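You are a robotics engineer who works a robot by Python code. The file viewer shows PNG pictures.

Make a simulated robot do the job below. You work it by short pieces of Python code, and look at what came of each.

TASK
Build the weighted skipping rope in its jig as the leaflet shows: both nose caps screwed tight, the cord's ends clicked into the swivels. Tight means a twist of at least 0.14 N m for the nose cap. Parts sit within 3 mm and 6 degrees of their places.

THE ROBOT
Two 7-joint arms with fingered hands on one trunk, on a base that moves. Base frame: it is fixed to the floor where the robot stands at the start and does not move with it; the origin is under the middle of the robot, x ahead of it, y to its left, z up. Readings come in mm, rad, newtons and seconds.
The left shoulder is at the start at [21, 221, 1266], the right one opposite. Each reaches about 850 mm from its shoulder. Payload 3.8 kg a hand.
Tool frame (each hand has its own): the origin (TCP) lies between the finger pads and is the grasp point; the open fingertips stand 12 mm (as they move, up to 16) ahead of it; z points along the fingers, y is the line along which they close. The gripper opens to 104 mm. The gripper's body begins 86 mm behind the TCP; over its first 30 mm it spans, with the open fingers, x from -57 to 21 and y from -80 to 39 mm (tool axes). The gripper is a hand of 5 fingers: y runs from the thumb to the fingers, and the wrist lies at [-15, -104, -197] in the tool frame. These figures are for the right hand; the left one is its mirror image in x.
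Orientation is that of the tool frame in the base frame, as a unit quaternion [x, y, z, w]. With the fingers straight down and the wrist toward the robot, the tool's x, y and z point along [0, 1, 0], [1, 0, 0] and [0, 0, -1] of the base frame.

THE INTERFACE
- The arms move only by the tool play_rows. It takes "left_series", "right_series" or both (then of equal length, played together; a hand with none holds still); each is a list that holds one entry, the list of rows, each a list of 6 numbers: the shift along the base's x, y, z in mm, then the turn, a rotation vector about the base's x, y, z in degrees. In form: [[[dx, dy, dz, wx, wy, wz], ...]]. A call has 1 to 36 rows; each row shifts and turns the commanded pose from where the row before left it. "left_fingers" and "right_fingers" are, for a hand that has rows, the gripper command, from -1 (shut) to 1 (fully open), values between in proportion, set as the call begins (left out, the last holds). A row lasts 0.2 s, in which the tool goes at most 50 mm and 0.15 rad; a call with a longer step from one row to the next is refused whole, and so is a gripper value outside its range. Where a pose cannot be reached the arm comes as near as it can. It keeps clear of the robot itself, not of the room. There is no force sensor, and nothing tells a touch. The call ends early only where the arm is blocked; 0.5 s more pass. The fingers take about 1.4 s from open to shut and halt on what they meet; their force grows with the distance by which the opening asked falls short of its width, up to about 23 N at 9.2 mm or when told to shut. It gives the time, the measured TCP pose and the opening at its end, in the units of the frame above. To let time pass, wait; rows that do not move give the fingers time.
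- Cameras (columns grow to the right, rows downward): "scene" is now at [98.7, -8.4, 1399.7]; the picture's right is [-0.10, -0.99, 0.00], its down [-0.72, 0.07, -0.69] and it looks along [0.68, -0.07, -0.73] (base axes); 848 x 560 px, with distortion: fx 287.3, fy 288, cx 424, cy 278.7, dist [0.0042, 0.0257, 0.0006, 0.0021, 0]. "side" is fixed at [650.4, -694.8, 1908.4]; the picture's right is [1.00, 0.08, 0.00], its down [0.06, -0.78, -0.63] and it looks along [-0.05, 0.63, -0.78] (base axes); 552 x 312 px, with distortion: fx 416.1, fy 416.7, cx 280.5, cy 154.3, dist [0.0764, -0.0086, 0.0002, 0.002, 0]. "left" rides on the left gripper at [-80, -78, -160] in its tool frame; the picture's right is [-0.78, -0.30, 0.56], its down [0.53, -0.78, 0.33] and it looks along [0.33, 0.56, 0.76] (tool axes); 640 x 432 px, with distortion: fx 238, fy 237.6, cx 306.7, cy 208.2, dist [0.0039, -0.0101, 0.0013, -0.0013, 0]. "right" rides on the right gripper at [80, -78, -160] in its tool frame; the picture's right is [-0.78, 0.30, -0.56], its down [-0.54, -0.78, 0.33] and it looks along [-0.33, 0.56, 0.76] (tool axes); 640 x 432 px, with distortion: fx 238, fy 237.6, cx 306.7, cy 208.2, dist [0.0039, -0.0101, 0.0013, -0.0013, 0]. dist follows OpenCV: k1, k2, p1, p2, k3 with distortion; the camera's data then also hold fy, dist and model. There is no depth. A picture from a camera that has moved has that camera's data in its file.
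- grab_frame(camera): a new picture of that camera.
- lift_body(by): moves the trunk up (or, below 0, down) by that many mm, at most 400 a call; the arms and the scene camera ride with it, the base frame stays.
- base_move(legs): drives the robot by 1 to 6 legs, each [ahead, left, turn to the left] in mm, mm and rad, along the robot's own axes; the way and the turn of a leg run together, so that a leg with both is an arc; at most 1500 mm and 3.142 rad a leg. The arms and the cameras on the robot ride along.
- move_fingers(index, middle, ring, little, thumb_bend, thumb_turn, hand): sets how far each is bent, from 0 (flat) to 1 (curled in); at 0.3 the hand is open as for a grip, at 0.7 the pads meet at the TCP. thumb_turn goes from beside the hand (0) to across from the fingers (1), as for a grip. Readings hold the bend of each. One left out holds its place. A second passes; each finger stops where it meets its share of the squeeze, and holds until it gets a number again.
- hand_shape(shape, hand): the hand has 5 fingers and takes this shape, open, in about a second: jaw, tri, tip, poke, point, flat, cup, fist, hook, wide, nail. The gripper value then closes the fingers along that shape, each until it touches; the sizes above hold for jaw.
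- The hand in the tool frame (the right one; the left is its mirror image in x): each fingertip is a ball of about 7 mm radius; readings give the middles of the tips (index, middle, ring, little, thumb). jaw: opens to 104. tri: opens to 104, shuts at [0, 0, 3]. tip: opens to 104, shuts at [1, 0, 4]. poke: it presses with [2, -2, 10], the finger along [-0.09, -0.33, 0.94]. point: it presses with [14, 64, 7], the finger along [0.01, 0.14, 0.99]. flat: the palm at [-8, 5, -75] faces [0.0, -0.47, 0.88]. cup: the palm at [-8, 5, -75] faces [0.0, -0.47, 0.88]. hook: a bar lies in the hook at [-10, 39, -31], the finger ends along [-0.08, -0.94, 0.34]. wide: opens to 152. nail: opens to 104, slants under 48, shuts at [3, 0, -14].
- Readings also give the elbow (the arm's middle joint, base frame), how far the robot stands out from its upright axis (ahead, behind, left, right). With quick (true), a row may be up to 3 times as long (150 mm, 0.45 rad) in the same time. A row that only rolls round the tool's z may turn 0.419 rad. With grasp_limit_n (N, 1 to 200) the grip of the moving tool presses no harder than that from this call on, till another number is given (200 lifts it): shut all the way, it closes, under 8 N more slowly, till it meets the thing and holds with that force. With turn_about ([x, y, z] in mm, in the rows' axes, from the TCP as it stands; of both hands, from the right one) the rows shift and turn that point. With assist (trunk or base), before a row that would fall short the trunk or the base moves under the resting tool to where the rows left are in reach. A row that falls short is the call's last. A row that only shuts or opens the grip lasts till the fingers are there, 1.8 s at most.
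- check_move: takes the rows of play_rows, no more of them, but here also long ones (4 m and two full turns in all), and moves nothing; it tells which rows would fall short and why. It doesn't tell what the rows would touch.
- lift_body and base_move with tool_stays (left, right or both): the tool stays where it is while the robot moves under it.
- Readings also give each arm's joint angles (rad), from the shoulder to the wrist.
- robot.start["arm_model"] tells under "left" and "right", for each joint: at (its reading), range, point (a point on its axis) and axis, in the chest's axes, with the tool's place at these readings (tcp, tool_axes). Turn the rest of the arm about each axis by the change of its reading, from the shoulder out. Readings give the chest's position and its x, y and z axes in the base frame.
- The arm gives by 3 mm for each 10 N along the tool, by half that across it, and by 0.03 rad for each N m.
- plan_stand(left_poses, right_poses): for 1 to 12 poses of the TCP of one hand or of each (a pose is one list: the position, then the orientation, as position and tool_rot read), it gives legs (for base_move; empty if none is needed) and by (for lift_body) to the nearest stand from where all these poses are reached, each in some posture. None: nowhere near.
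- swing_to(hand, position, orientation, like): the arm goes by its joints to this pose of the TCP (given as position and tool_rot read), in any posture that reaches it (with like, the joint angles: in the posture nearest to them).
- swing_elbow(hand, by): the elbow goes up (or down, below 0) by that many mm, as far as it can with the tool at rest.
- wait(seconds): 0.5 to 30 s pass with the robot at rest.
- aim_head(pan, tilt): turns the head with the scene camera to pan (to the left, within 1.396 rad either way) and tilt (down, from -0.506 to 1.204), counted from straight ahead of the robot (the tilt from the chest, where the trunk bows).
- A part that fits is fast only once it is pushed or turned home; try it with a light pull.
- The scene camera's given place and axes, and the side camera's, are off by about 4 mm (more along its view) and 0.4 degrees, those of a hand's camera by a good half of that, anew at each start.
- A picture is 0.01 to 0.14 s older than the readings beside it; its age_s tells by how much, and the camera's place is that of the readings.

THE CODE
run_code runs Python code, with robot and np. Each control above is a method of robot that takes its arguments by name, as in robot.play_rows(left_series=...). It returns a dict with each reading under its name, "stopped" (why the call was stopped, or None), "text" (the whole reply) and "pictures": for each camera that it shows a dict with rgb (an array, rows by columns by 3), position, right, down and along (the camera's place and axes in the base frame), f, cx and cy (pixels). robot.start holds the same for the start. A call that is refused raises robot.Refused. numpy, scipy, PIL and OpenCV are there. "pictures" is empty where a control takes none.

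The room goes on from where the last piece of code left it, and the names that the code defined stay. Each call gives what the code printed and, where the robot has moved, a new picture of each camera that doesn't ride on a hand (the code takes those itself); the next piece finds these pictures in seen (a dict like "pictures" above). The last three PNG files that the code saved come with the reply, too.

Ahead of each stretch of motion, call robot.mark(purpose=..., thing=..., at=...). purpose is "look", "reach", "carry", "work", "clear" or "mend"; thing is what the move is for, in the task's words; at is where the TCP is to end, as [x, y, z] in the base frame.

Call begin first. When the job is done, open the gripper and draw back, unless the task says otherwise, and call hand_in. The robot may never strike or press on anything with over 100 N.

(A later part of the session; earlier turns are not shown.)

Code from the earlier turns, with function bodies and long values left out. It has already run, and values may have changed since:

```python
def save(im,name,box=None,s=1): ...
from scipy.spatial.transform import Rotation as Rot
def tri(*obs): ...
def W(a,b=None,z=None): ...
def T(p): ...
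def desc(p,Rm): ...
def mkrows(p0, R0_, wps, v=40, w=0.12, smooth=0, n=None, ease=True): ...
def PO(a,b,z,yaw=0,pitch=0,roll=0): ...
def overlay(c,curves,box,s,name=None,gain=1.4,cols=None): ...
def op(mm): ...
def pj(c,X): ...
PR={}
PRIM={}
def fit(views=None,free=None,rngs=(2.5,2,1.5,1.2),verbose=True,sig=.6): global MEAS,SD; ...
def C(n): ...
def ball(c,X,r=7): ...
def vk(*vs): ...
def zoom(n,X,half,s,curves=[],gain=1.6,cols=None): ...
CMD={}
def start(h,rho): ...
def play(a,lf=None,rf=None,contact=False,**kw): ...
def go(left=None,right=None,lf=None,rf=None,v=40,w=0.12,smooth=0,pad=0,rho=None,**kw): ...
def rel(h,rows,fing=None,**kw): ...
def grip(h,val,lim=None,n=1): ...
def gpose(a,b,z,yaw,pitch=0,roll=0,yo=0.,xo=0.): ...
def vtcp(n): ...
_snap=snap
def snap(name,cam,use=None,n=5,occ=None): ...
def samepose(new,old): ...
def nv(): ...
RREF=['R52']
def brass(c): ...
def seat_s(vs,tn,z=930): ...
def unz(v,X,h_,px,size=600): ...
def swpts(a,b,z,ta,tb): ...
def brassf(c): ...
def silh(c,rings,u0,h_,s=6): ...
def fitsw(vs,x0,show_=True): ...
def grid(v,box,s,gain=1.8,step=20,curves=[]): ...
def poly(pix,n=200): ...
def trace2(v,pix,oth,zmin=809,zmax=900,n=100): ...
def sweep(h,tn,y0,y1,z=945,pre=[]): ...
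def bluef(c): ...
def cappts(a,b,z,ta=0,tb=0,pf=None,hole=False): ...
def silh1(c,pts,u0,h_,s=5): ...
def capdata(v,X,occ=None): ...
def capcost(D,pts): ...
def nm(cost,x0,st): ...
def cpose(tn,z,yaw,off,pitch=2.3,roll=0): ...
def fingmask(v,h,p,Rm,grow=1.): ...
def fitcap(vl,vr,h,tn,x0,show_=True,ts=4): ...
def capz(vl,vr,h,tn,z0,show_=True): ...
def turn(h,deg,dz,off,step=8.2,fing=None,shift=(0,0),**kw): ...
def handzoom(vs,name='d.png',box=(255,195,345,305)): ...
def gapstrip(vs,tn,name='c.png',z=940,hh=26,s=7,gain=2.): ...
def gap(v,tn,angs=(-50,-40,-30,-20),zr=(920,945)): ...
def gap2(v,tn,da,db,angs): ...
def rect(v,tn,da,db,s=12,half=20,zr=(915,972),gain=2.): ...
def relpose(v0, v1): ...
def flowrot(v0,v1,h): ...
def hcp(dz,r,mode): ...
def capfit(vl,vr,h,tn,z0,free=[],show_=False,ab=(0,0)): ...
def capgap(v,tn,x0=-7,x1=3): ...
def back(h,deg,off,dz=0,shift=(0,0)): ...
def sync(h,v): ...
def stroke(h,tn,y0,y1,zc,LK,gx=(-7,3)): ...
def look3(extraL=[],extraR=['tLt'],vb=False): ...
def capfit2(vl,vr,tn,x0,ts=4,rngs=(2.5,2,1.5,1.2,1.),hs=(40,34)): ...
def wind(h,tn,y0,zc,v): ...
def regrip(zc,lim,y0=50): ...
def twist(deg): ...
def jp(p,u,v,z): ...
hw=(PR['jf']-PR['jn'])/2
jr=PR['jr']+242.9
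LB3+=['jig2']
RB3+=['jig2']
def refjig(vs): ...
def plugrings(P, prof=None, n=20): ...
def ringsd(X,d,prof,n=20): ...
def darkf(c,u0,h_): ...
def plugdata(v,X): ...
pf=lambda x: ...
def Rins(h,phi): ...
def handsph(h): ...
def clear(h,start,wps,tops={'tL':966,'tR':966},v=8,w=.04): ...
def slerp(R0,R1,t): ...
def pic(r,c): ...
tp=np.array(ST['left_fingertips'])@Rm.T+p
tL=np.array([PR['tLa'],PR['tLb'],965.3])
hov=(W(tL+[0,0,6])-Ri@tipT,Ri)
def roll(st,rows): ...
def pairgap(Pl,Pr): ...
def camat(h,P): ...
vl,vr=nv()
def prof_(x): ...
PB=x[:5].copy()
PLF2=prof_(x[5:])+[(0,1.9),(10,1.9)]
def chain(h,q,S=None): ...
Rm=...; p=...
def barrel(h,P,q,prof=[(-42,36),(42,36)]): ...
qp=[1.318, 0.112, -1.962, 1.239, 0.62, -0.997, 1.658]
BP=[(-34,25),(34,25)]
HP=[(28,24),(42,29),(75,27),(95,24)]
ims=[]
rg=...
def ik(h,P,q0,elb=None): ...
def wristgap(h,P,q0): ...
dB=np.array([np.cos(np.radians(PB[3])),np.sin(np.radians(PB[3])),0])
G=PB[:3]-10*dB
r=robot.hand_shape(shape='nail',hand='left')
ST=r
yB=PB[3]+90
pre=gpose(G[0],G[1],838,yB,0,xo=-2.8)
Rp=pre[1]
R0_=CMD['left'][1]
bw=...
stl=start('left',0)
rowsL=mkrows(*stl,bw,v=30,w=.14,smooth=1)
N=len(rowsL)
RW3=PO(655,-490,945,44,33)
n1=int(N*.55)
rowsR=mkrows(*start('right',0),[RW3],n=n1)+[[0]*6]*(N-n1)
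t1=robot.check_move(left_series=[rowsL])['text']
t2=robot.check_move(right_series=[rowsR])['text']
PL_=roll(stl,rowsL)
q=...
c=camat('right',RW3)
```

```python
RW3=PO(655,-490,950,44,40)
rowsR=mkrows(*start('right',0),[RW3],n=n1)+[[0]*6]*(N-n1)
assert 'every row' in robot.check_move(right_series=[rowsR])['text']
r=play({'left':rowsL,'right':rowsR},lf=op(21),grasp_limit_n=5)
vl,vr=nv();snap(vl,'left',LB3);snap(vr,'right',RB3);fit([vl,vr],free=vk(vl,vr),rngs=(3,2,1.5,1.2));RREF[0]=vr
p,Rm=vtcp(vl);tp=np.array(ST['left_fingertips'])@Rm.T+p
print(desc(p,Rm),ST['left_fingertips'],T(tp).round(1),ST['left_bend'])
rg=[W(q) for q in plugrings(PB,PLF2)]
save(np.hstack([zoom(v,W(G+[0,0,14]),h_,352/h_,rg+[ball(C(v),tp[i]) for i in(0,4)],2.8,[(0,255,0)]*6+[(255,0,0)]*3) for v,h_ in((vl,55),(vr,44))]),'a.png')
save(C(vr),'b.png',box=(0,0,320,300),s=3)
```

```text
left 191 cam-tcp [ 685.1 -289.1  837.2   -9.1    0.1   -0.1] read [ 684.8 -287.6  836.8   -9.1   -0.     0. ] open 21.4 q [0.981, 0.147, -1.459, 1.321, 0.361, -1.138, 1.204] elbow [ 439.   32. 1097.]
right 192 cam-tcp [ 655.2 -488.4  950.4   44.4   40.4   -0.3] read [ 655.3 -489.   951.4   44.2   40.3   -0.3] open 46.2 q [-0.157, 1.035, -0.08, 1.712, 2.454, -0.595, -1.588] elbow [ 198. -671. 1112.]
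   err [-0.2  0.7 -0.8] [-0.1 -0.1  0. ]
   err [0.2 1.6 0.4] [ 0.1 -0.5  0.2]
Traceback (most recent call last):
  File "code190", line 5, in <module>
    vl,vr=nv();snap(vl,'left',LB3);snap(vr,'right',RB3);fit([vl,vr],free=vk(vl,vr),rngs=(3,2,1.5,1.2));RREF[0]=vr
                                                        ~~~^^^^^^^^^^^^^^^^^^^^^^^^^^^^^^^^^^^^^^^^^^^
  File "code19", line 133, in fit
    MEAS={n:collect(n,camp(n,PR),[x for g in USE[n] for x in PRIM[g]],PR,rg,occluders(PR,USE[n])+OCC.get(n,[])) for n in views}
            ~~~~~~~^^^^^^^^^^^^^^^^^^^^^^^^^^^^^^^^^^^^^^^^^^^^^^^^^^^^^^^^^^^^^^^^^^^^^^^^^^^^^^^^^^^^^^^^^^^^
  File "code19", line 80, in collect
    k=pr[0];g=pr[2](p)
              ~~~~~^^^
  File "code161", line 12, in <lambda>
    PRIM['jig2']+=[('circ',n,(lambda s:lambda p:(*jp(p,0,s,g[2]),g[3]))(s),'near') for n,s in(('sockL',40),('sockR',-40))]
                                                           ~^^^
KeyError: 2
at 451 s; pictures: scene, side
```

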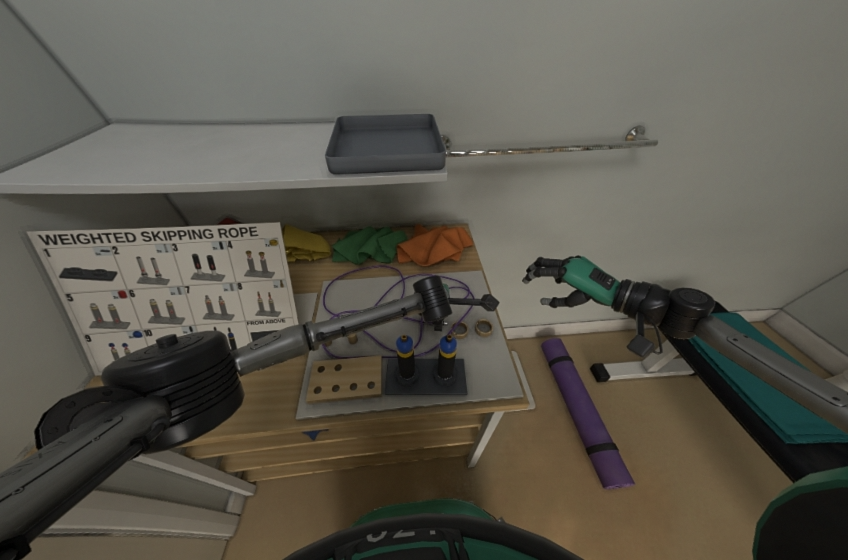

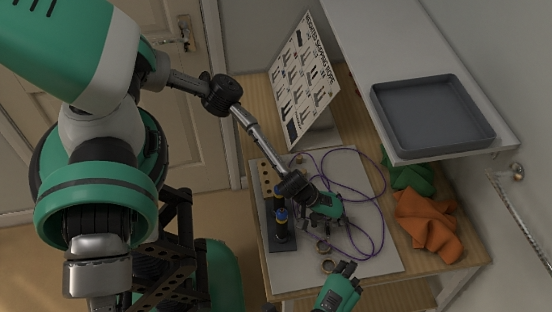

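```python
SOCKG=PRIM['sockRo'][0][2](PR);print(SOCKG)
PRIM['jig2']=PRIM['jig2'][:3]+[('circ',n,(lambda s,z_,r_:lambda p:(*jp(p,0,s,z_),r_))(s,SOCKG[2],SOCKG[3]),'near') for n,s in(('sockL',40),('sockR',-40))]
print(hw,jr)
fit([vl,vr],free=vk(vl,vr),rngs=(3,2,1.5,1.2));RREF[0]=vr
p,Rm=vtcp(vl);tp=np.array(ST['left_fingertips'])@Rm.T+p
print(desc(p,Rm),ST['left_fingertips'],T(tp).round(1),ST['left_bend'])
rg=[W(q_) for q_ in plugrings(PB,PLF2)]
save(np.hstack([zoom(v,W(G+[0,0,14]),h_,352/h_,rg+[ball(C(v),tp[i]) for i in(0,4)],2.8,[(0,255,0)]*6+[(255,0,0)]*3) for v,h_ in((vl,55),(vr,44))]),'a.png')
save(C(vr),'b.png',box=(0,0,320,300),s=3)
for z in (806,812): print(wristgap('left',gpose(G[0],G[1],z,yB,0,xo=-2.8),ST['left_joint angles']))
```

```text
(np.float64(549.4350547509823), np.float64(-285.0885577188053), np.float64(830.0631891190785), np.float64(23.72668189771147))
39.80880529933313 -84.59939569577259
L179 114 mad 0.45 [-0.56 -0.65 -0.98  0.01 -0.07 -0.12]
R179 156 mad 0.27 [ 0.3   0.52 -0.48  0.06 -0.03 -0.12]

[ 685.1 -289.5  838.3   -9.2    0.    -0.1] [[-2.7, 18.2, -13.2], [8.6, -4.5, -47.3], [25.5, -7.1, -54.3], [36.8, -7.9, -60.6], [-2.7, -18.6, -15.2]] [[ 702.7 -295.   851.5]
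 [ 682.1 -280.2  885.6]
 [ 682.2 -263.1  892.6]
 [ 683.2 -251.8  898.9]
 [ 666.3 -289.2  853.5]] [0.72, 0.93, 0.95, 0.96, 0.5, 1.0]
{'barreltL': 33, 'barreltR': 17, 'roottL': 35, 'roottR': 23, 'foretL': 29, 'foretR': 46}
{'barreltL': 35, 'barreltR': 20, 'roottL': 37, 'roottR': 26, 'foretL': 34, 'foretR': 49}
at 451 s; pictures: a.png, b.png
```

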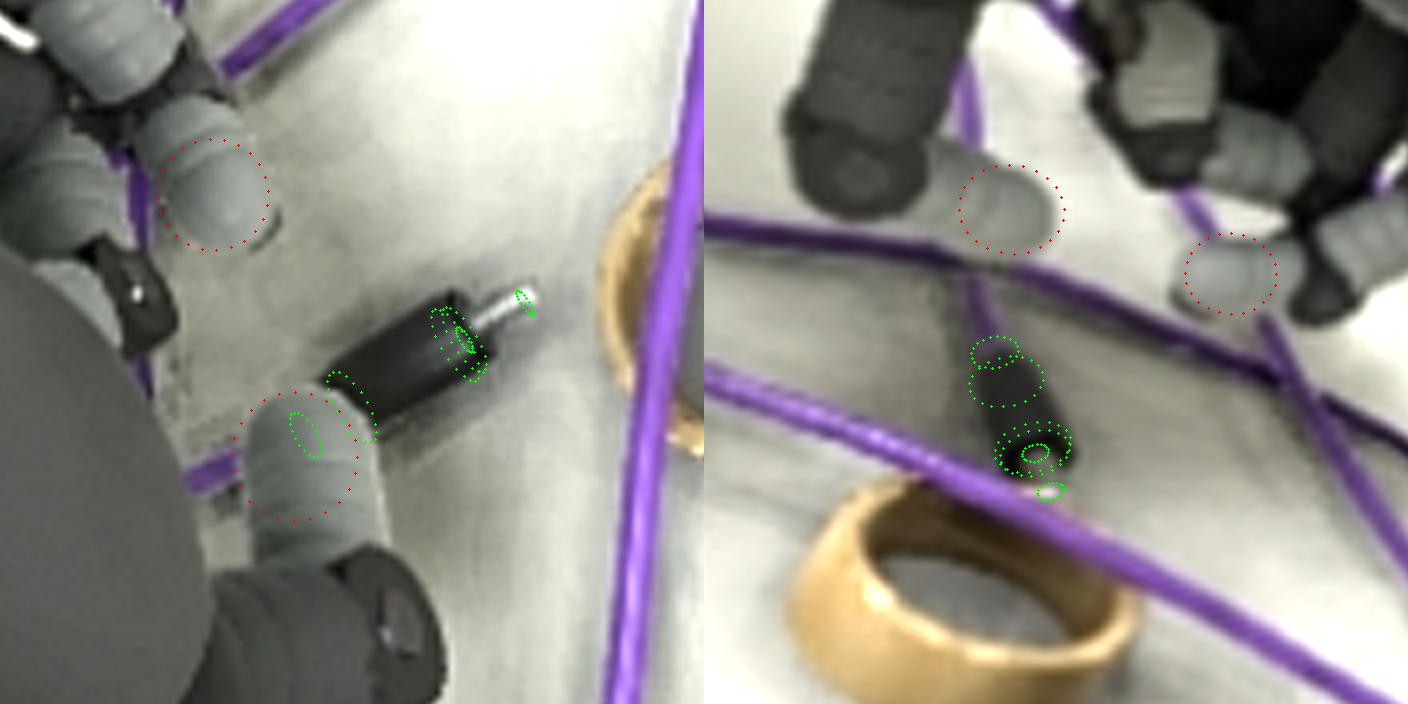

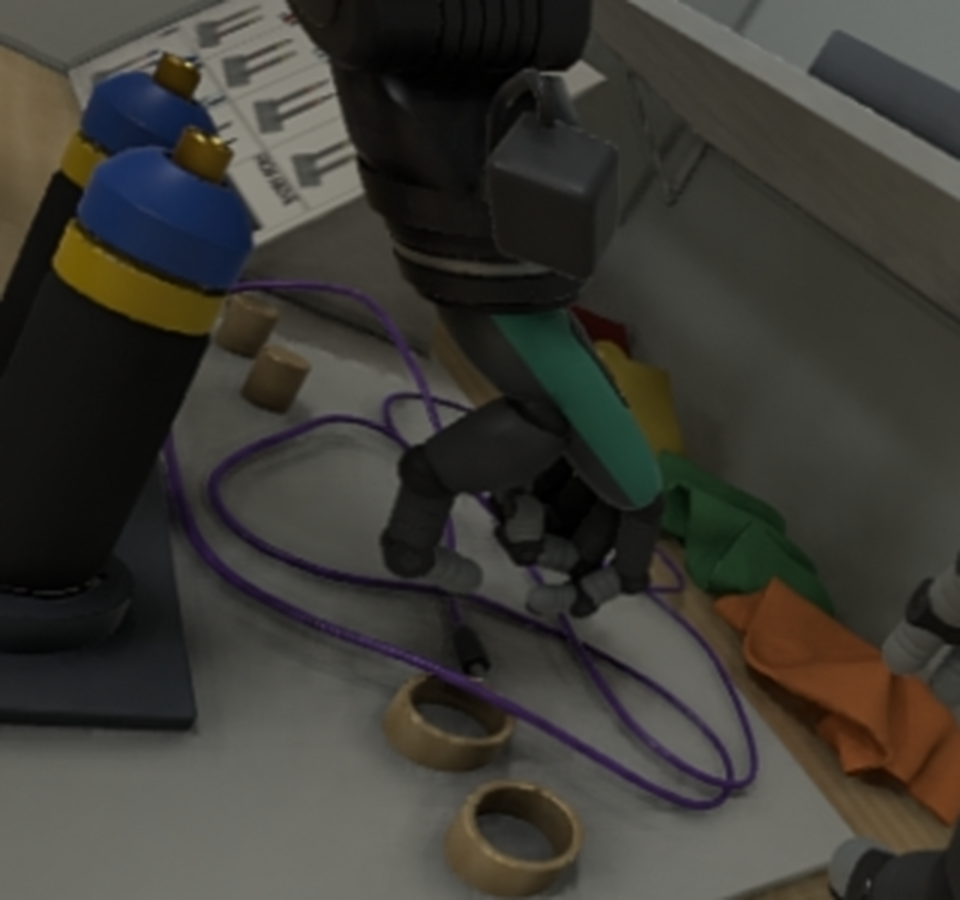

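```python
sync('left',vl)
G2=G+[0.2,-0.8,0]
tg=gpose(G2[0],G2[1],802.3,yB,0,xo=-2.7)
r=go(left=[(tg[0]+[0,0,6],tg[1]),tg],v=9,contact=True)
vl,vr=look3([],[])
p,Rm=vtcp(vl);tp=np.array(ST['left_fingertips'])@Rm.T+p
print(desc(p,Rm),ST['left_fingertips'],T(tp[[0,4]]).round(1))
save(np.hstack([zoom(v,W(G),h_,352/h_,[],2.8) for v,h_ in((vl,50),(vr,36))]),'a.png')
save(C(vr),'b.png',box=(0,0,320,300),s=3)
```

```text
left 193 cam-tcp [ 687.1 -290.9  802.9   -9.     0.1    0. ] read [ 686.2 -289.6  801.7   -9.1    0.1   -0.1] open 21.5 q [0.935, 0.105, -1.475, 1.21, 0.316, -1.054, 1.213] elbow [ 434.   20. 1089.]
   err [ 1.6 -0.2  0.6] [ 0.  -0.1  0.1]
[ 686.2 -290.7  802.8   -9.1   -0.1    0.1] [[-2.7, 18.2, -13.2], [8.6, -4.5, -47.3], [25.5, -7.1, -54.3], [36.8, -7.9, -60.6], [-2.7, -18.6, -15.2]] [[ 703.8 -296.3  816. ]
 [ 667.5 -290.4  818. ]]
at 454 s; pictures: scene, side, a.png, b.png
```

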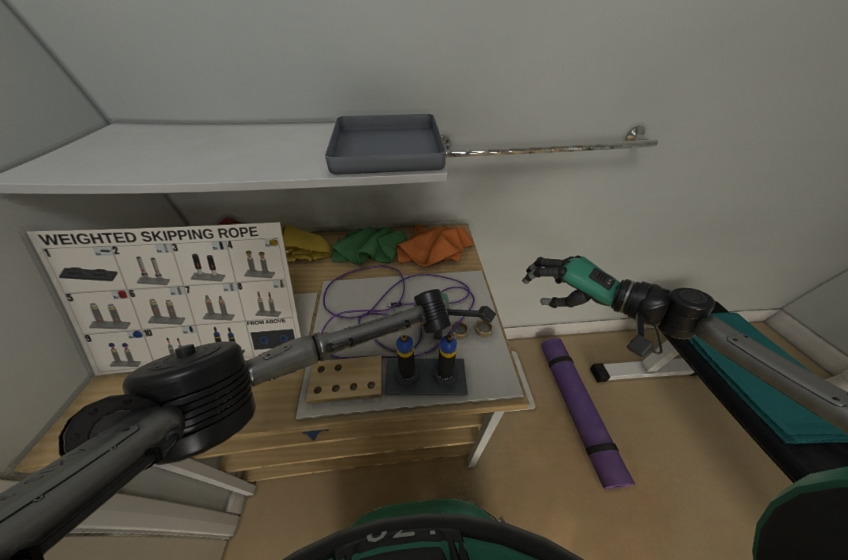

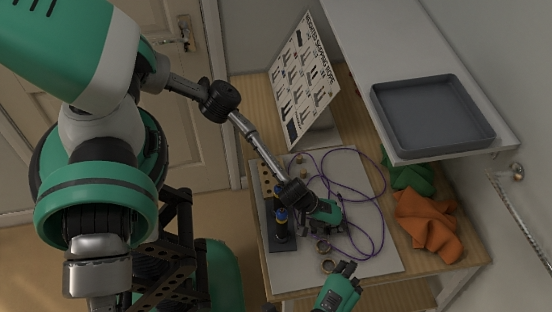

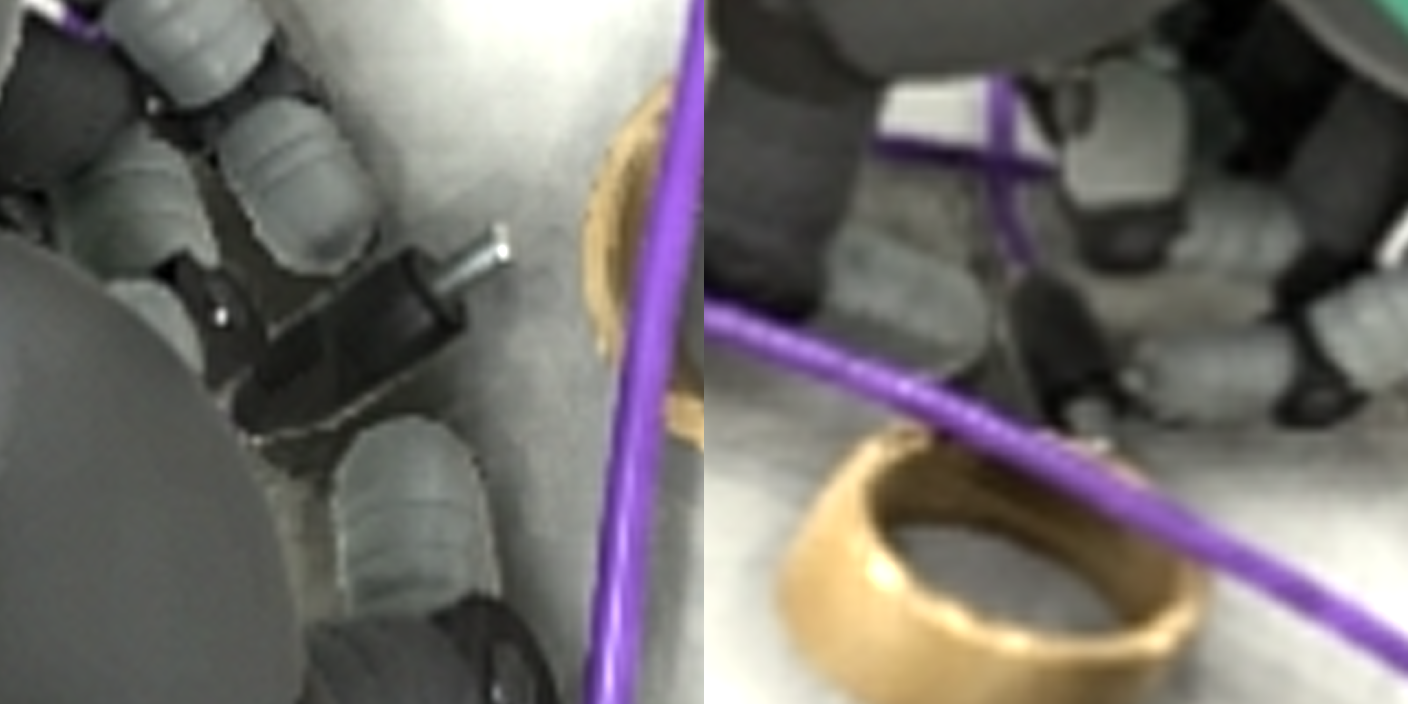

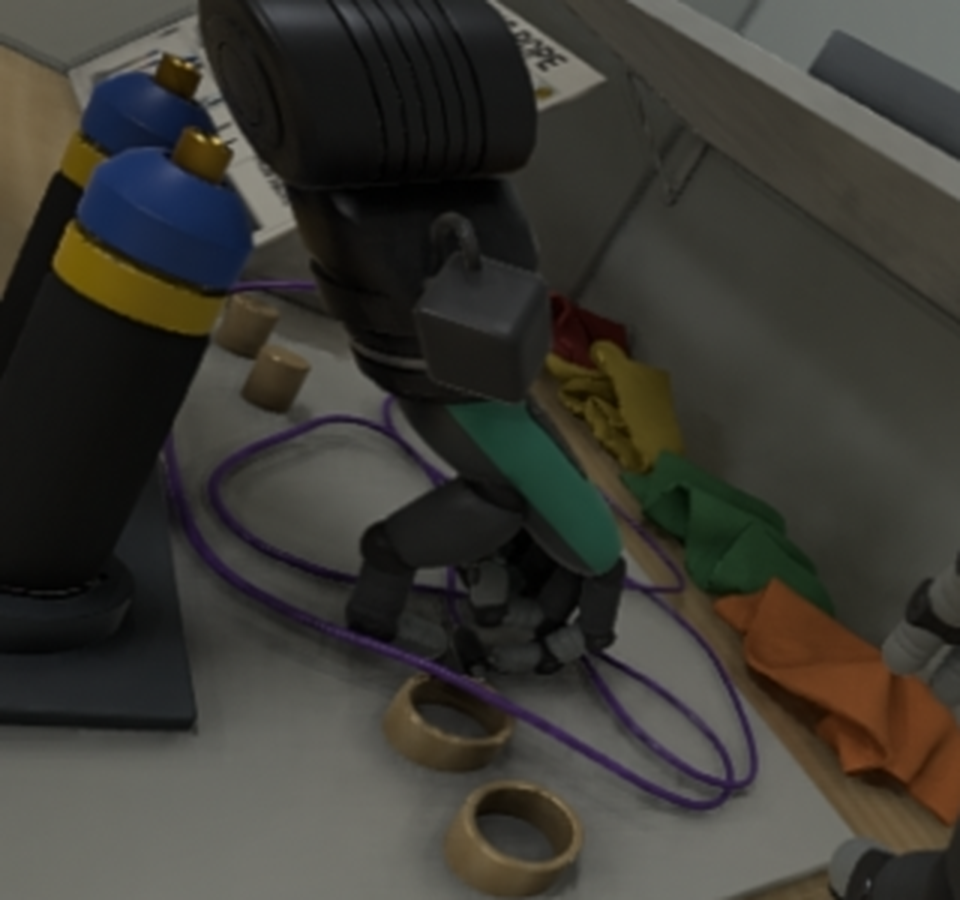

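```python
r=rel('left',[[-.6,0,-2.0]],contact=True);print(r['left_fingertips'])
r=grip('left',-1,5)
vl,vr=look3([],[])
p,Rm=vtcp(vl);tp=np.array(ST['left_fingertips'])@Rm.T+p
print(desc(p,Rm),T(tp[[0,4]]).round(1),ST['time'])
save(np.hstack([zoom(v,W(G),h_,352/h_,[],2.8) for v,h_ in((vl,44),(vr,28))]),'a.png')
```

```text
left 194 cam-tcp [ 685.6 -292.2  802.1   -9.1    0.3   -0.1] read [ 685.9 -289.9  801.6   -9.1    0.2   -0.1] open 21.2 q [0.934, 0.105, -1.475, 1.21, 0.311, -1.054, 1.216] elbow [ 432.   20. 1084.]
   err [ 0.7 -1.4  1.8] [-0.2 -0.3  0. ]
[[-2.8, 18.3, -14.8], [8.6, -4.5, -47.3], [25.5, -7.1, -54.3], [36.8, -7.9, -60.6], [-2.7, -18.6, -15.2]]
left 195 cam-tcp [ 685.4 -292.5  802.5   -9.1    0.3   -0.1] read [ 685.7 -291.4  802.9   -9.1    0.2   -0.1] open 10.0 q [0.934, 0.105, -1.475, 1.211, 0.311, -1.054, 1.218] elbow [ 432.   20. 1084.]
   err [ 0.5 -1.8  2.2] [-0.2 -0.3  0. ]
[[-3.2, 10.9, -13.1], [8.6, -4.5, -47.3], [25.5, -7.1, -54.3], [36.8, -7.9, -60.6], [-3.2, -12.7, -13.7]]
[ 685.2 -292.   802.6   -9.2    0.3    0. ] [[ 695.4 -296.9  815.8]
 [ 672.1 -293.1  816.2]] 455.6
at 456 s; pictures: scene, side, a.png
```

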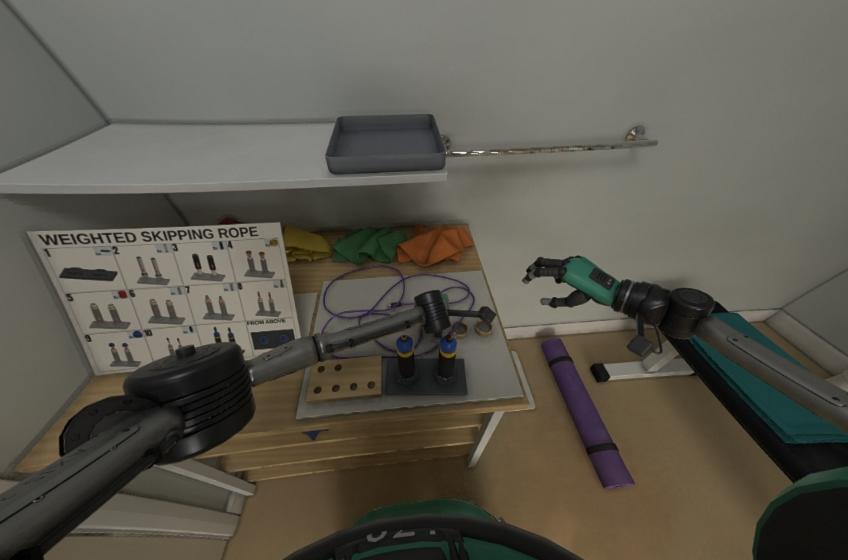

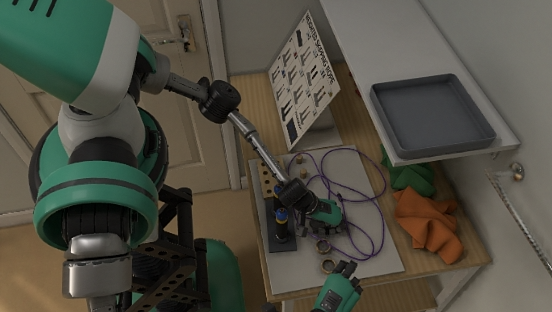

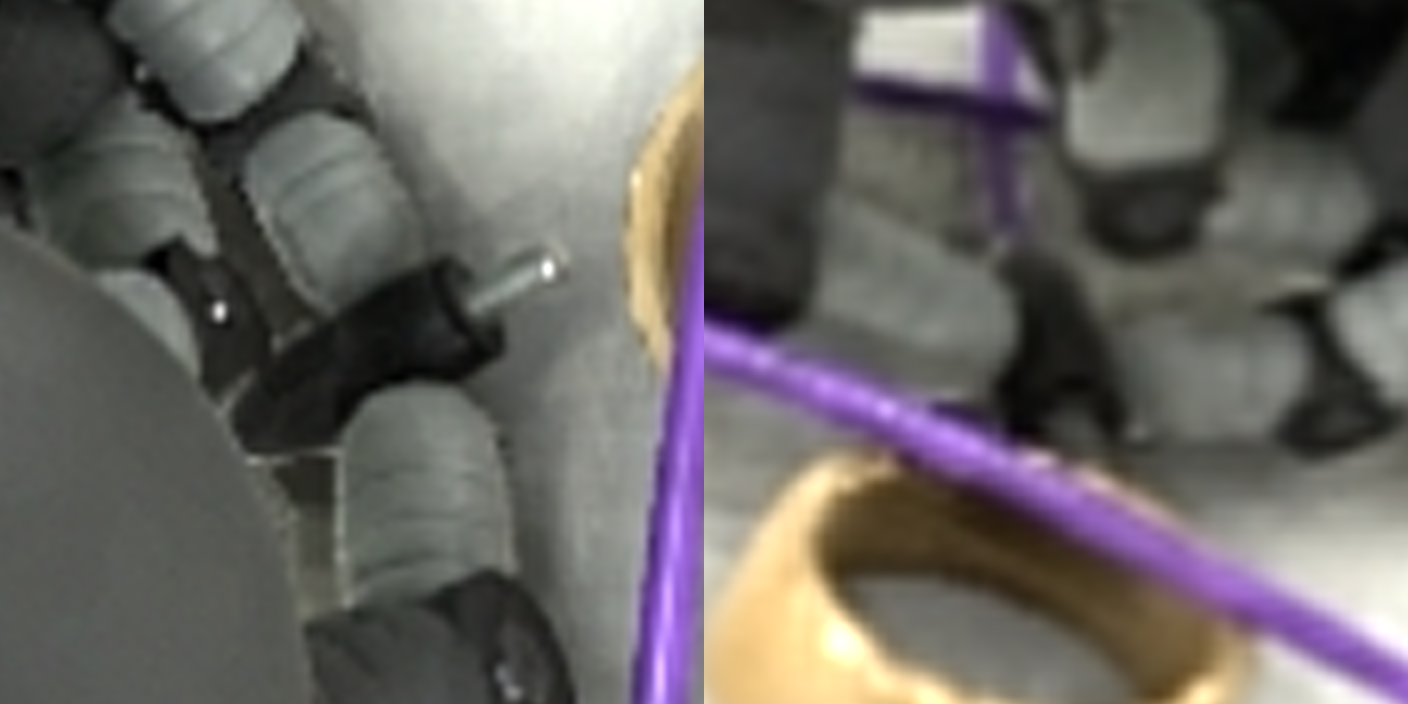

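```python
robot.mark(purpose='carry',thing="cord's end",at=hov[0].round(1).tolist())
vl0=vl
r=rel('left',[[0,0,8]]*4+[[1.5,0,10],[2,0,10]])
vl,vr=nv();_snap(vl,'left',LB3,2);_snap(vr,'right',RB3,2);print(r['left_fingertips'],r['time'])
bx=(280,200,350,270)
save(np.hstack([overlay(C(vl0),[],bx,8,None,2.8),overlay(C(vl),[],bx,8,None,2.8)]),'a.png')
save(zoom(vr,W(G+[0,0,45]),70,6,[],2.4),'b.png')
```

```text
left 196 cam-tcp [ 687.9 -289.8  850.3   -9.1    0.1   -0. ] read [ 688.2 -289.5  852.    -9.1    0.1    0.1] open 7.9 q [0.998, 0.15, -1.445, 1.342, 0.379, -1.162, 1.19] elbow [ 443.   31. 1104.]
   err [-0.5  0.9 -2. ] [-0.  -0.1 -0.1]
[[-3.9, 10.1, -13.0], [8.8, -3.4, -57.0], [24.6, -6.1, -63.8], [36.8, -5.8, -69.3], [-3.2, -13.1, -14.8]] 457.1
at 458 s; pictures: scene, side, a.png, b.png
```

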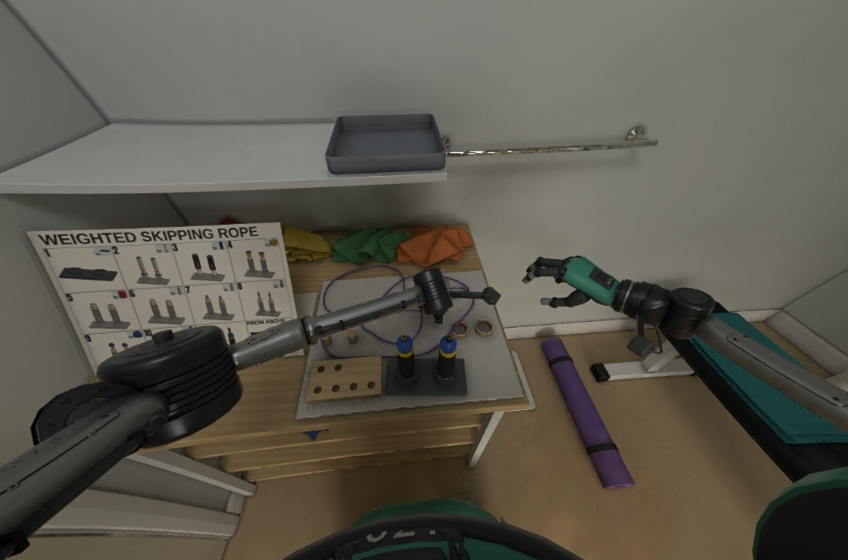

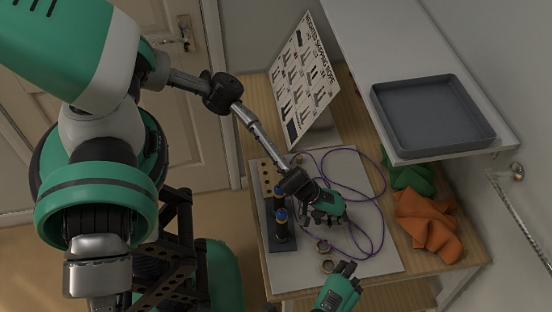

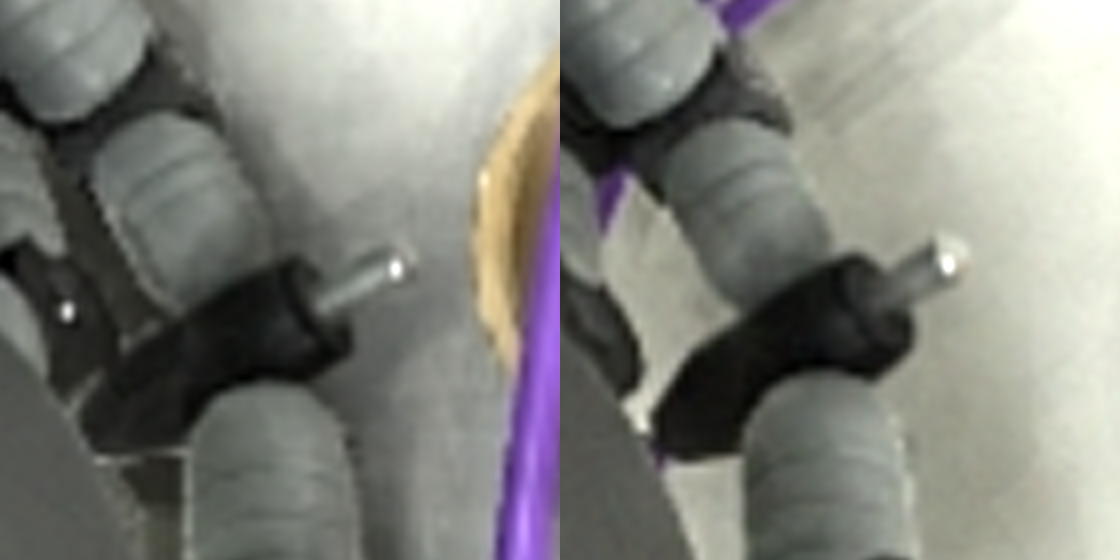

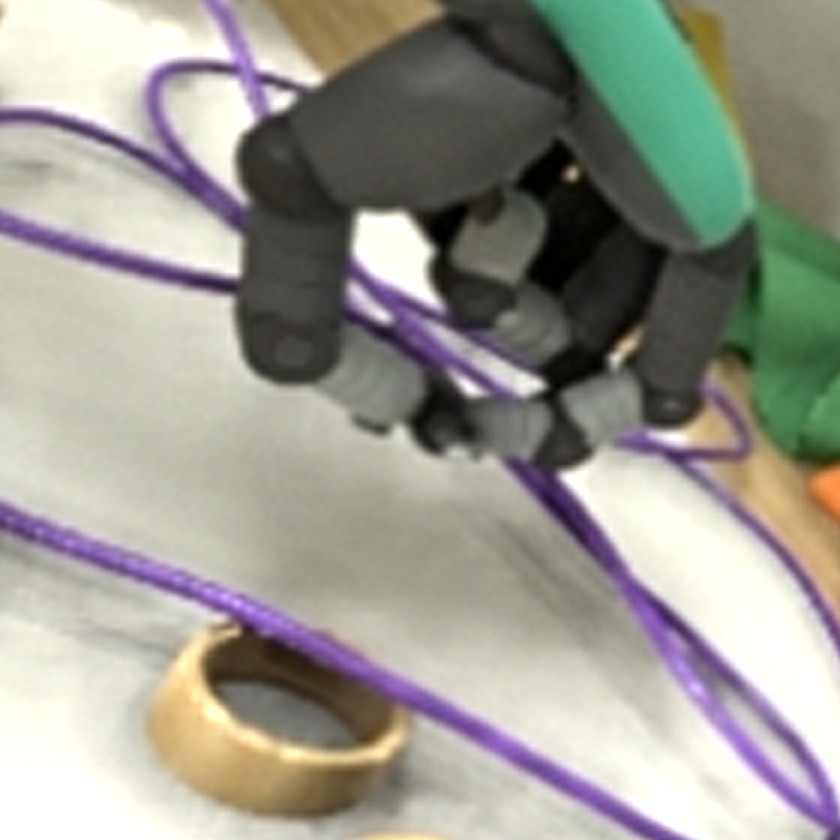

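```python
vl1,vr1=vl,vr
vl,vr=nv();_snap(vl,'left',LB3,3);_snap(vr,'right',RB3,3);_snap('Sx','side',None,3);rr=robot.grab_frame(camera='left');print({k:v for k,v in rr.items() if k!='pictures'})
save(np.hstack([overlay(C(vl1),[],bx,8,None,2.8),overlay(C(vl),[],bx,8,None,2.8)]),'a.png')
save(np.hstack([zoom(v,W(G+[0,0,50]),25,12,[],2.8) for v in(vr1,vr)]),'b.png')
save(zoom('Sx',W(G+[20,60,30]),70,6,[],1.6),'c.png')
```

```text
{'stopped': None, 'text': 'taken', 'taken': ''}
at 458 s; pictures: a.png, b.png, c.png
```

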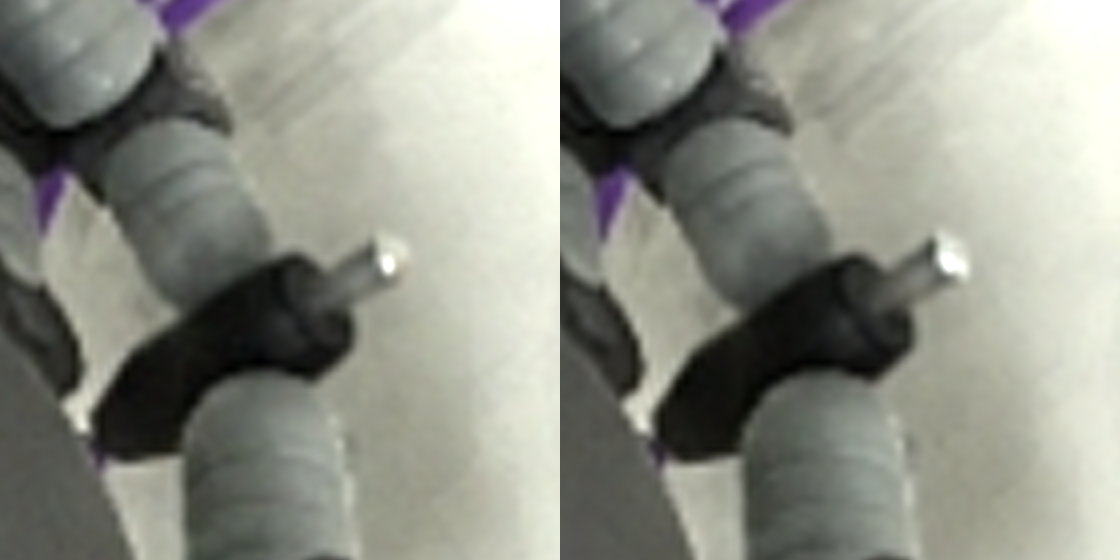

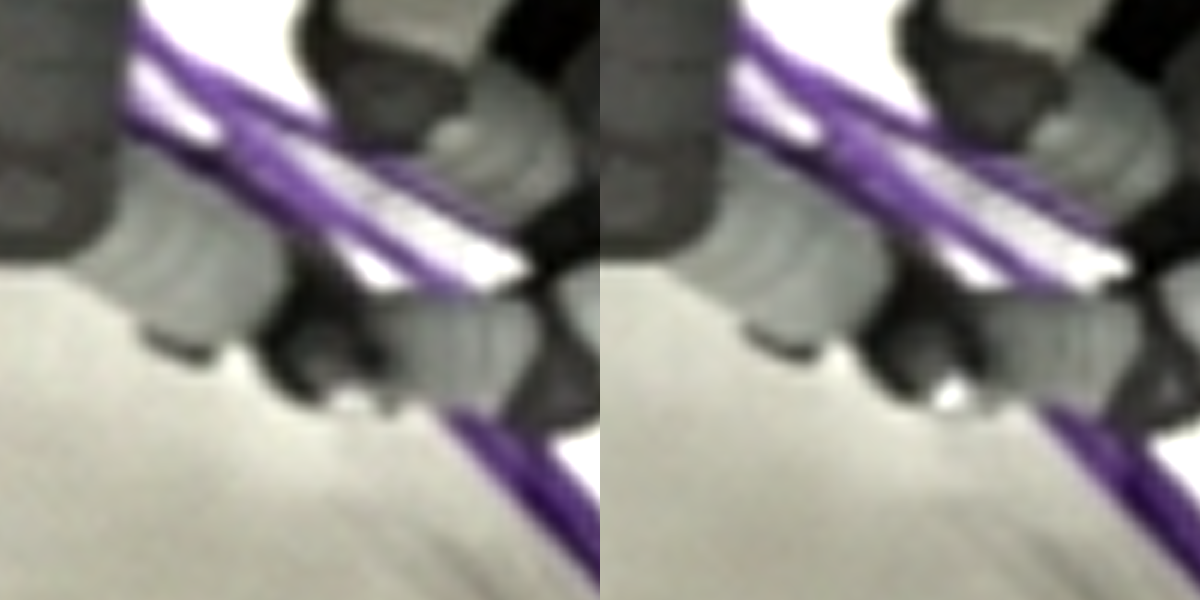

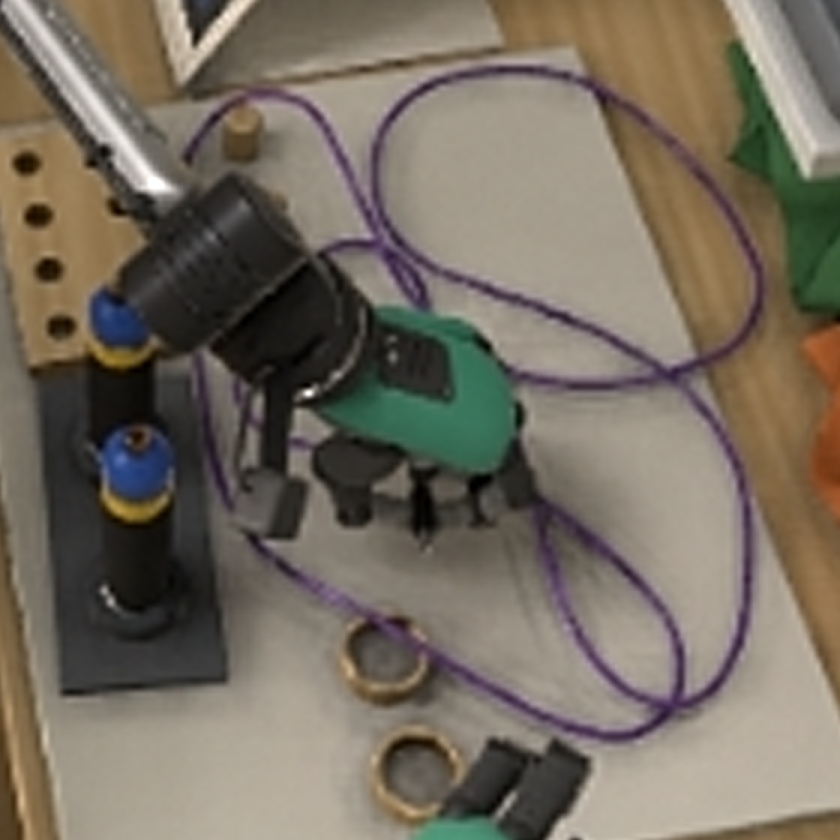

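```python
snap(vl,'left',LB3);snap(vr,'right',RB3);samepose(vr,RREF[0]);fit([vl,vr],free=vk(vl,vr),rngs=(2.5,1.5,1.2));RREF[0]=vr
p,Rm=vtcp(vl);tp=np.array(ST['left_fingertips'])@Rm.T+p
def bxy(px,bx,s): return (np.array(px)+.5)/s+bx[:2]-.5
u0=pj(C(vr1),W(G+[0,0,50])[None])[0].round()
for nme,pl,pr_ in [('tip',(391,256),(350,397)),('face',(308,312),(322,355))]:
    X,e=tri((C(vl),bxy(pl,bx,8)),(C(vr),bxy(pr_,np.r_[u0-25],12)));print(nme,T(X).round(1),e,((X-p)@Rm).round(1))
def plugT(x,prof=None):
    # tool frame: face centre xyz, tilt about y (pin toward palm +), tilt about z
    d=np.array([-np.cos(np.radians(x[3]))*np.cos(np.radians(x[4])),np.sin(np.radians(x[4])),-np.sin(np.radians(x[3]))*np.cos(np.radians(x[4]))]);return ringsd(np.array(x[:3]),d,prof or PLF2),d
ims=[]
for x in([-11,-1.5,-15,15,0],[-11,-1.5,-16.5,25,0]):
    rg=[q_@Rm.T+p for q_ in plugT(x)[0]]
    ims.append(np.hstack([overlay(C(vl),rg,bx,8,None,3),zoom(vr,W(G+[0,0,50]),20,14,rg,2.8)]))
save(np.vstack(ims),'a.png')
save(C(vl),'b.png',box=(180,100,480,420),s=3)
```

```text
L183 141 mad 0.45 [-0.48 -0.81 -1.23  0.2   0.09  0.02]
R183 153 mad 0.25 [ 0.34  0.55 -0.62  0.04 -0.05 -0.15]

tip [ 681.7 -311.3  866.6] [[0.2, 0.7], [0.5, 0.1]] [-22.7  -3.1 -13.8]
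face [ 684.1 -301.1  864.7] [[0.1, 0.4], [0.3, 0.0]] [-12.2  -2.3 -11.9]
at 458 s; pictures: a.png, b.png
```

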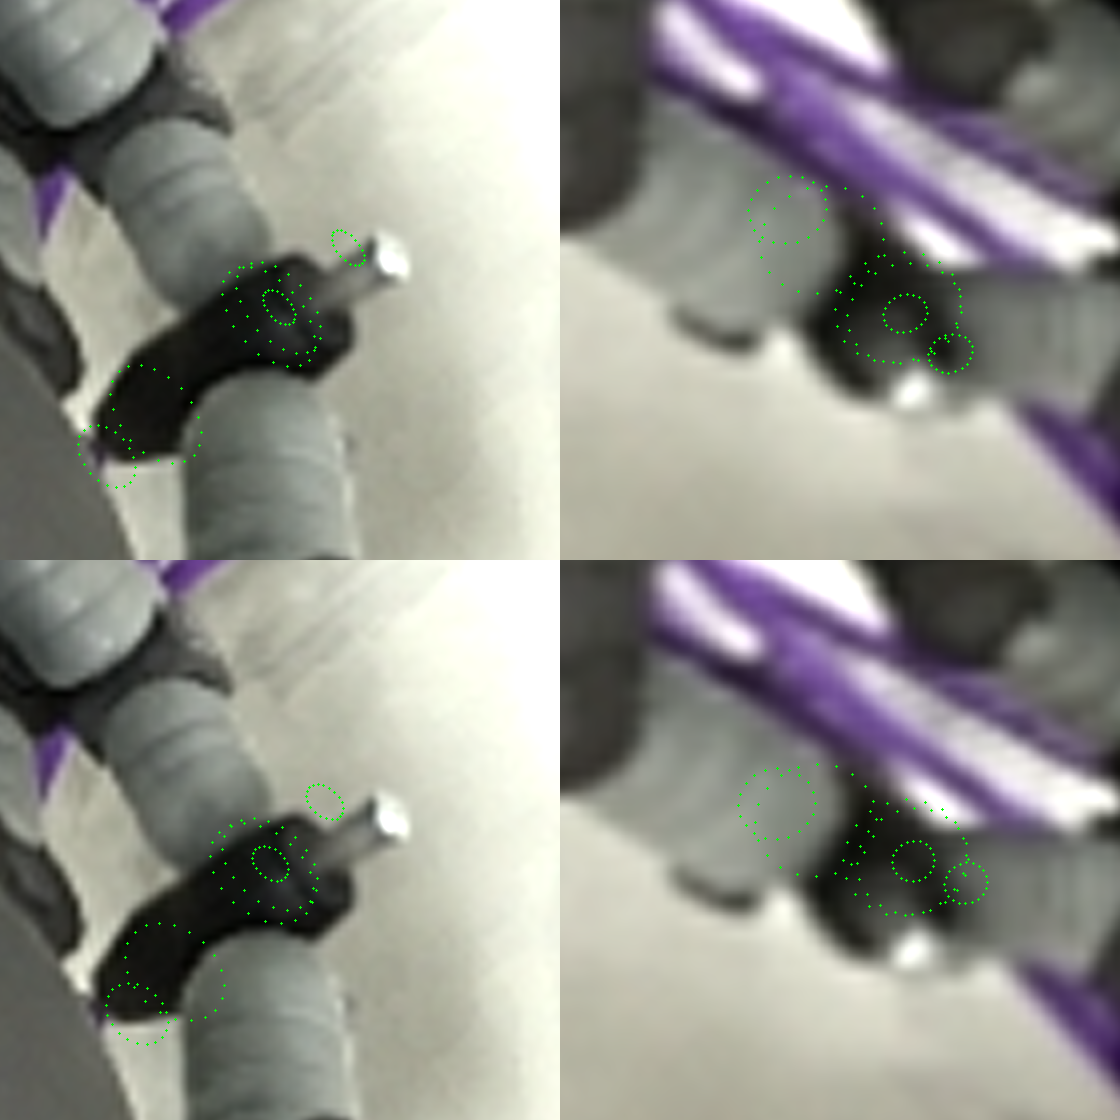

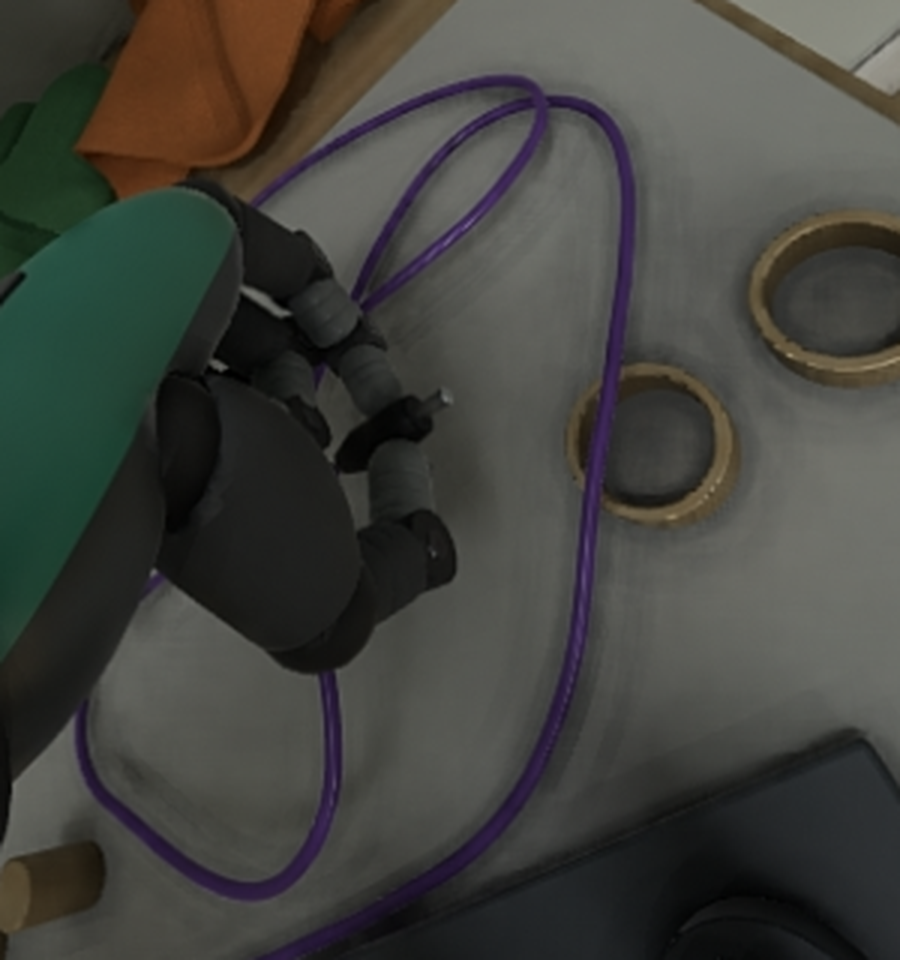

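```python
vl1,vr1=vl,vr
r=grip('left',-1,11)
vl,vr=nv();_snap(vl,'left',LB3,3);_snap(vr,'right',RB3,3);print(r['time'],r['left_bend'])
save(np.hstack([overlay(C(vl1),[],bx,8,None,2.8),overlay(C(vl),[],bx,8,None,2.8)]),'a.png')
save(np.hstack([zoom(v,W(G+[0,0,50]),25,12,[],2.8) for v in(vr1,vr)]),'b.png')
```

```text
left 197 cam-tcp [ 688.7 -289.4  851.3   -9.     0.1   -0. ] read [ 688.3 -289.4  852.3   -9.1    0.1    0.1] open 7.2 q [1.0, 0.15, -1.443, 1.342, 0.38, -1.164, 1.189] elbow [ 443.   31. 1104.]
   err [ 0.3  1.1 -1. ] [-0.1 -0.1  0.1]
[[-4.7, 9.8, -13.7], [8.8, -3.4, -57.0], [25.4, -4.1, -65.4], [36.9, -5.4, -70.0], [-2.7, -12.0, -14.9]]
458.6 [0.75, 1.0, 1.0, 1.0, 0.5, 1.0]
at 459 s; pictures: scene, side, a.png, b.png
```

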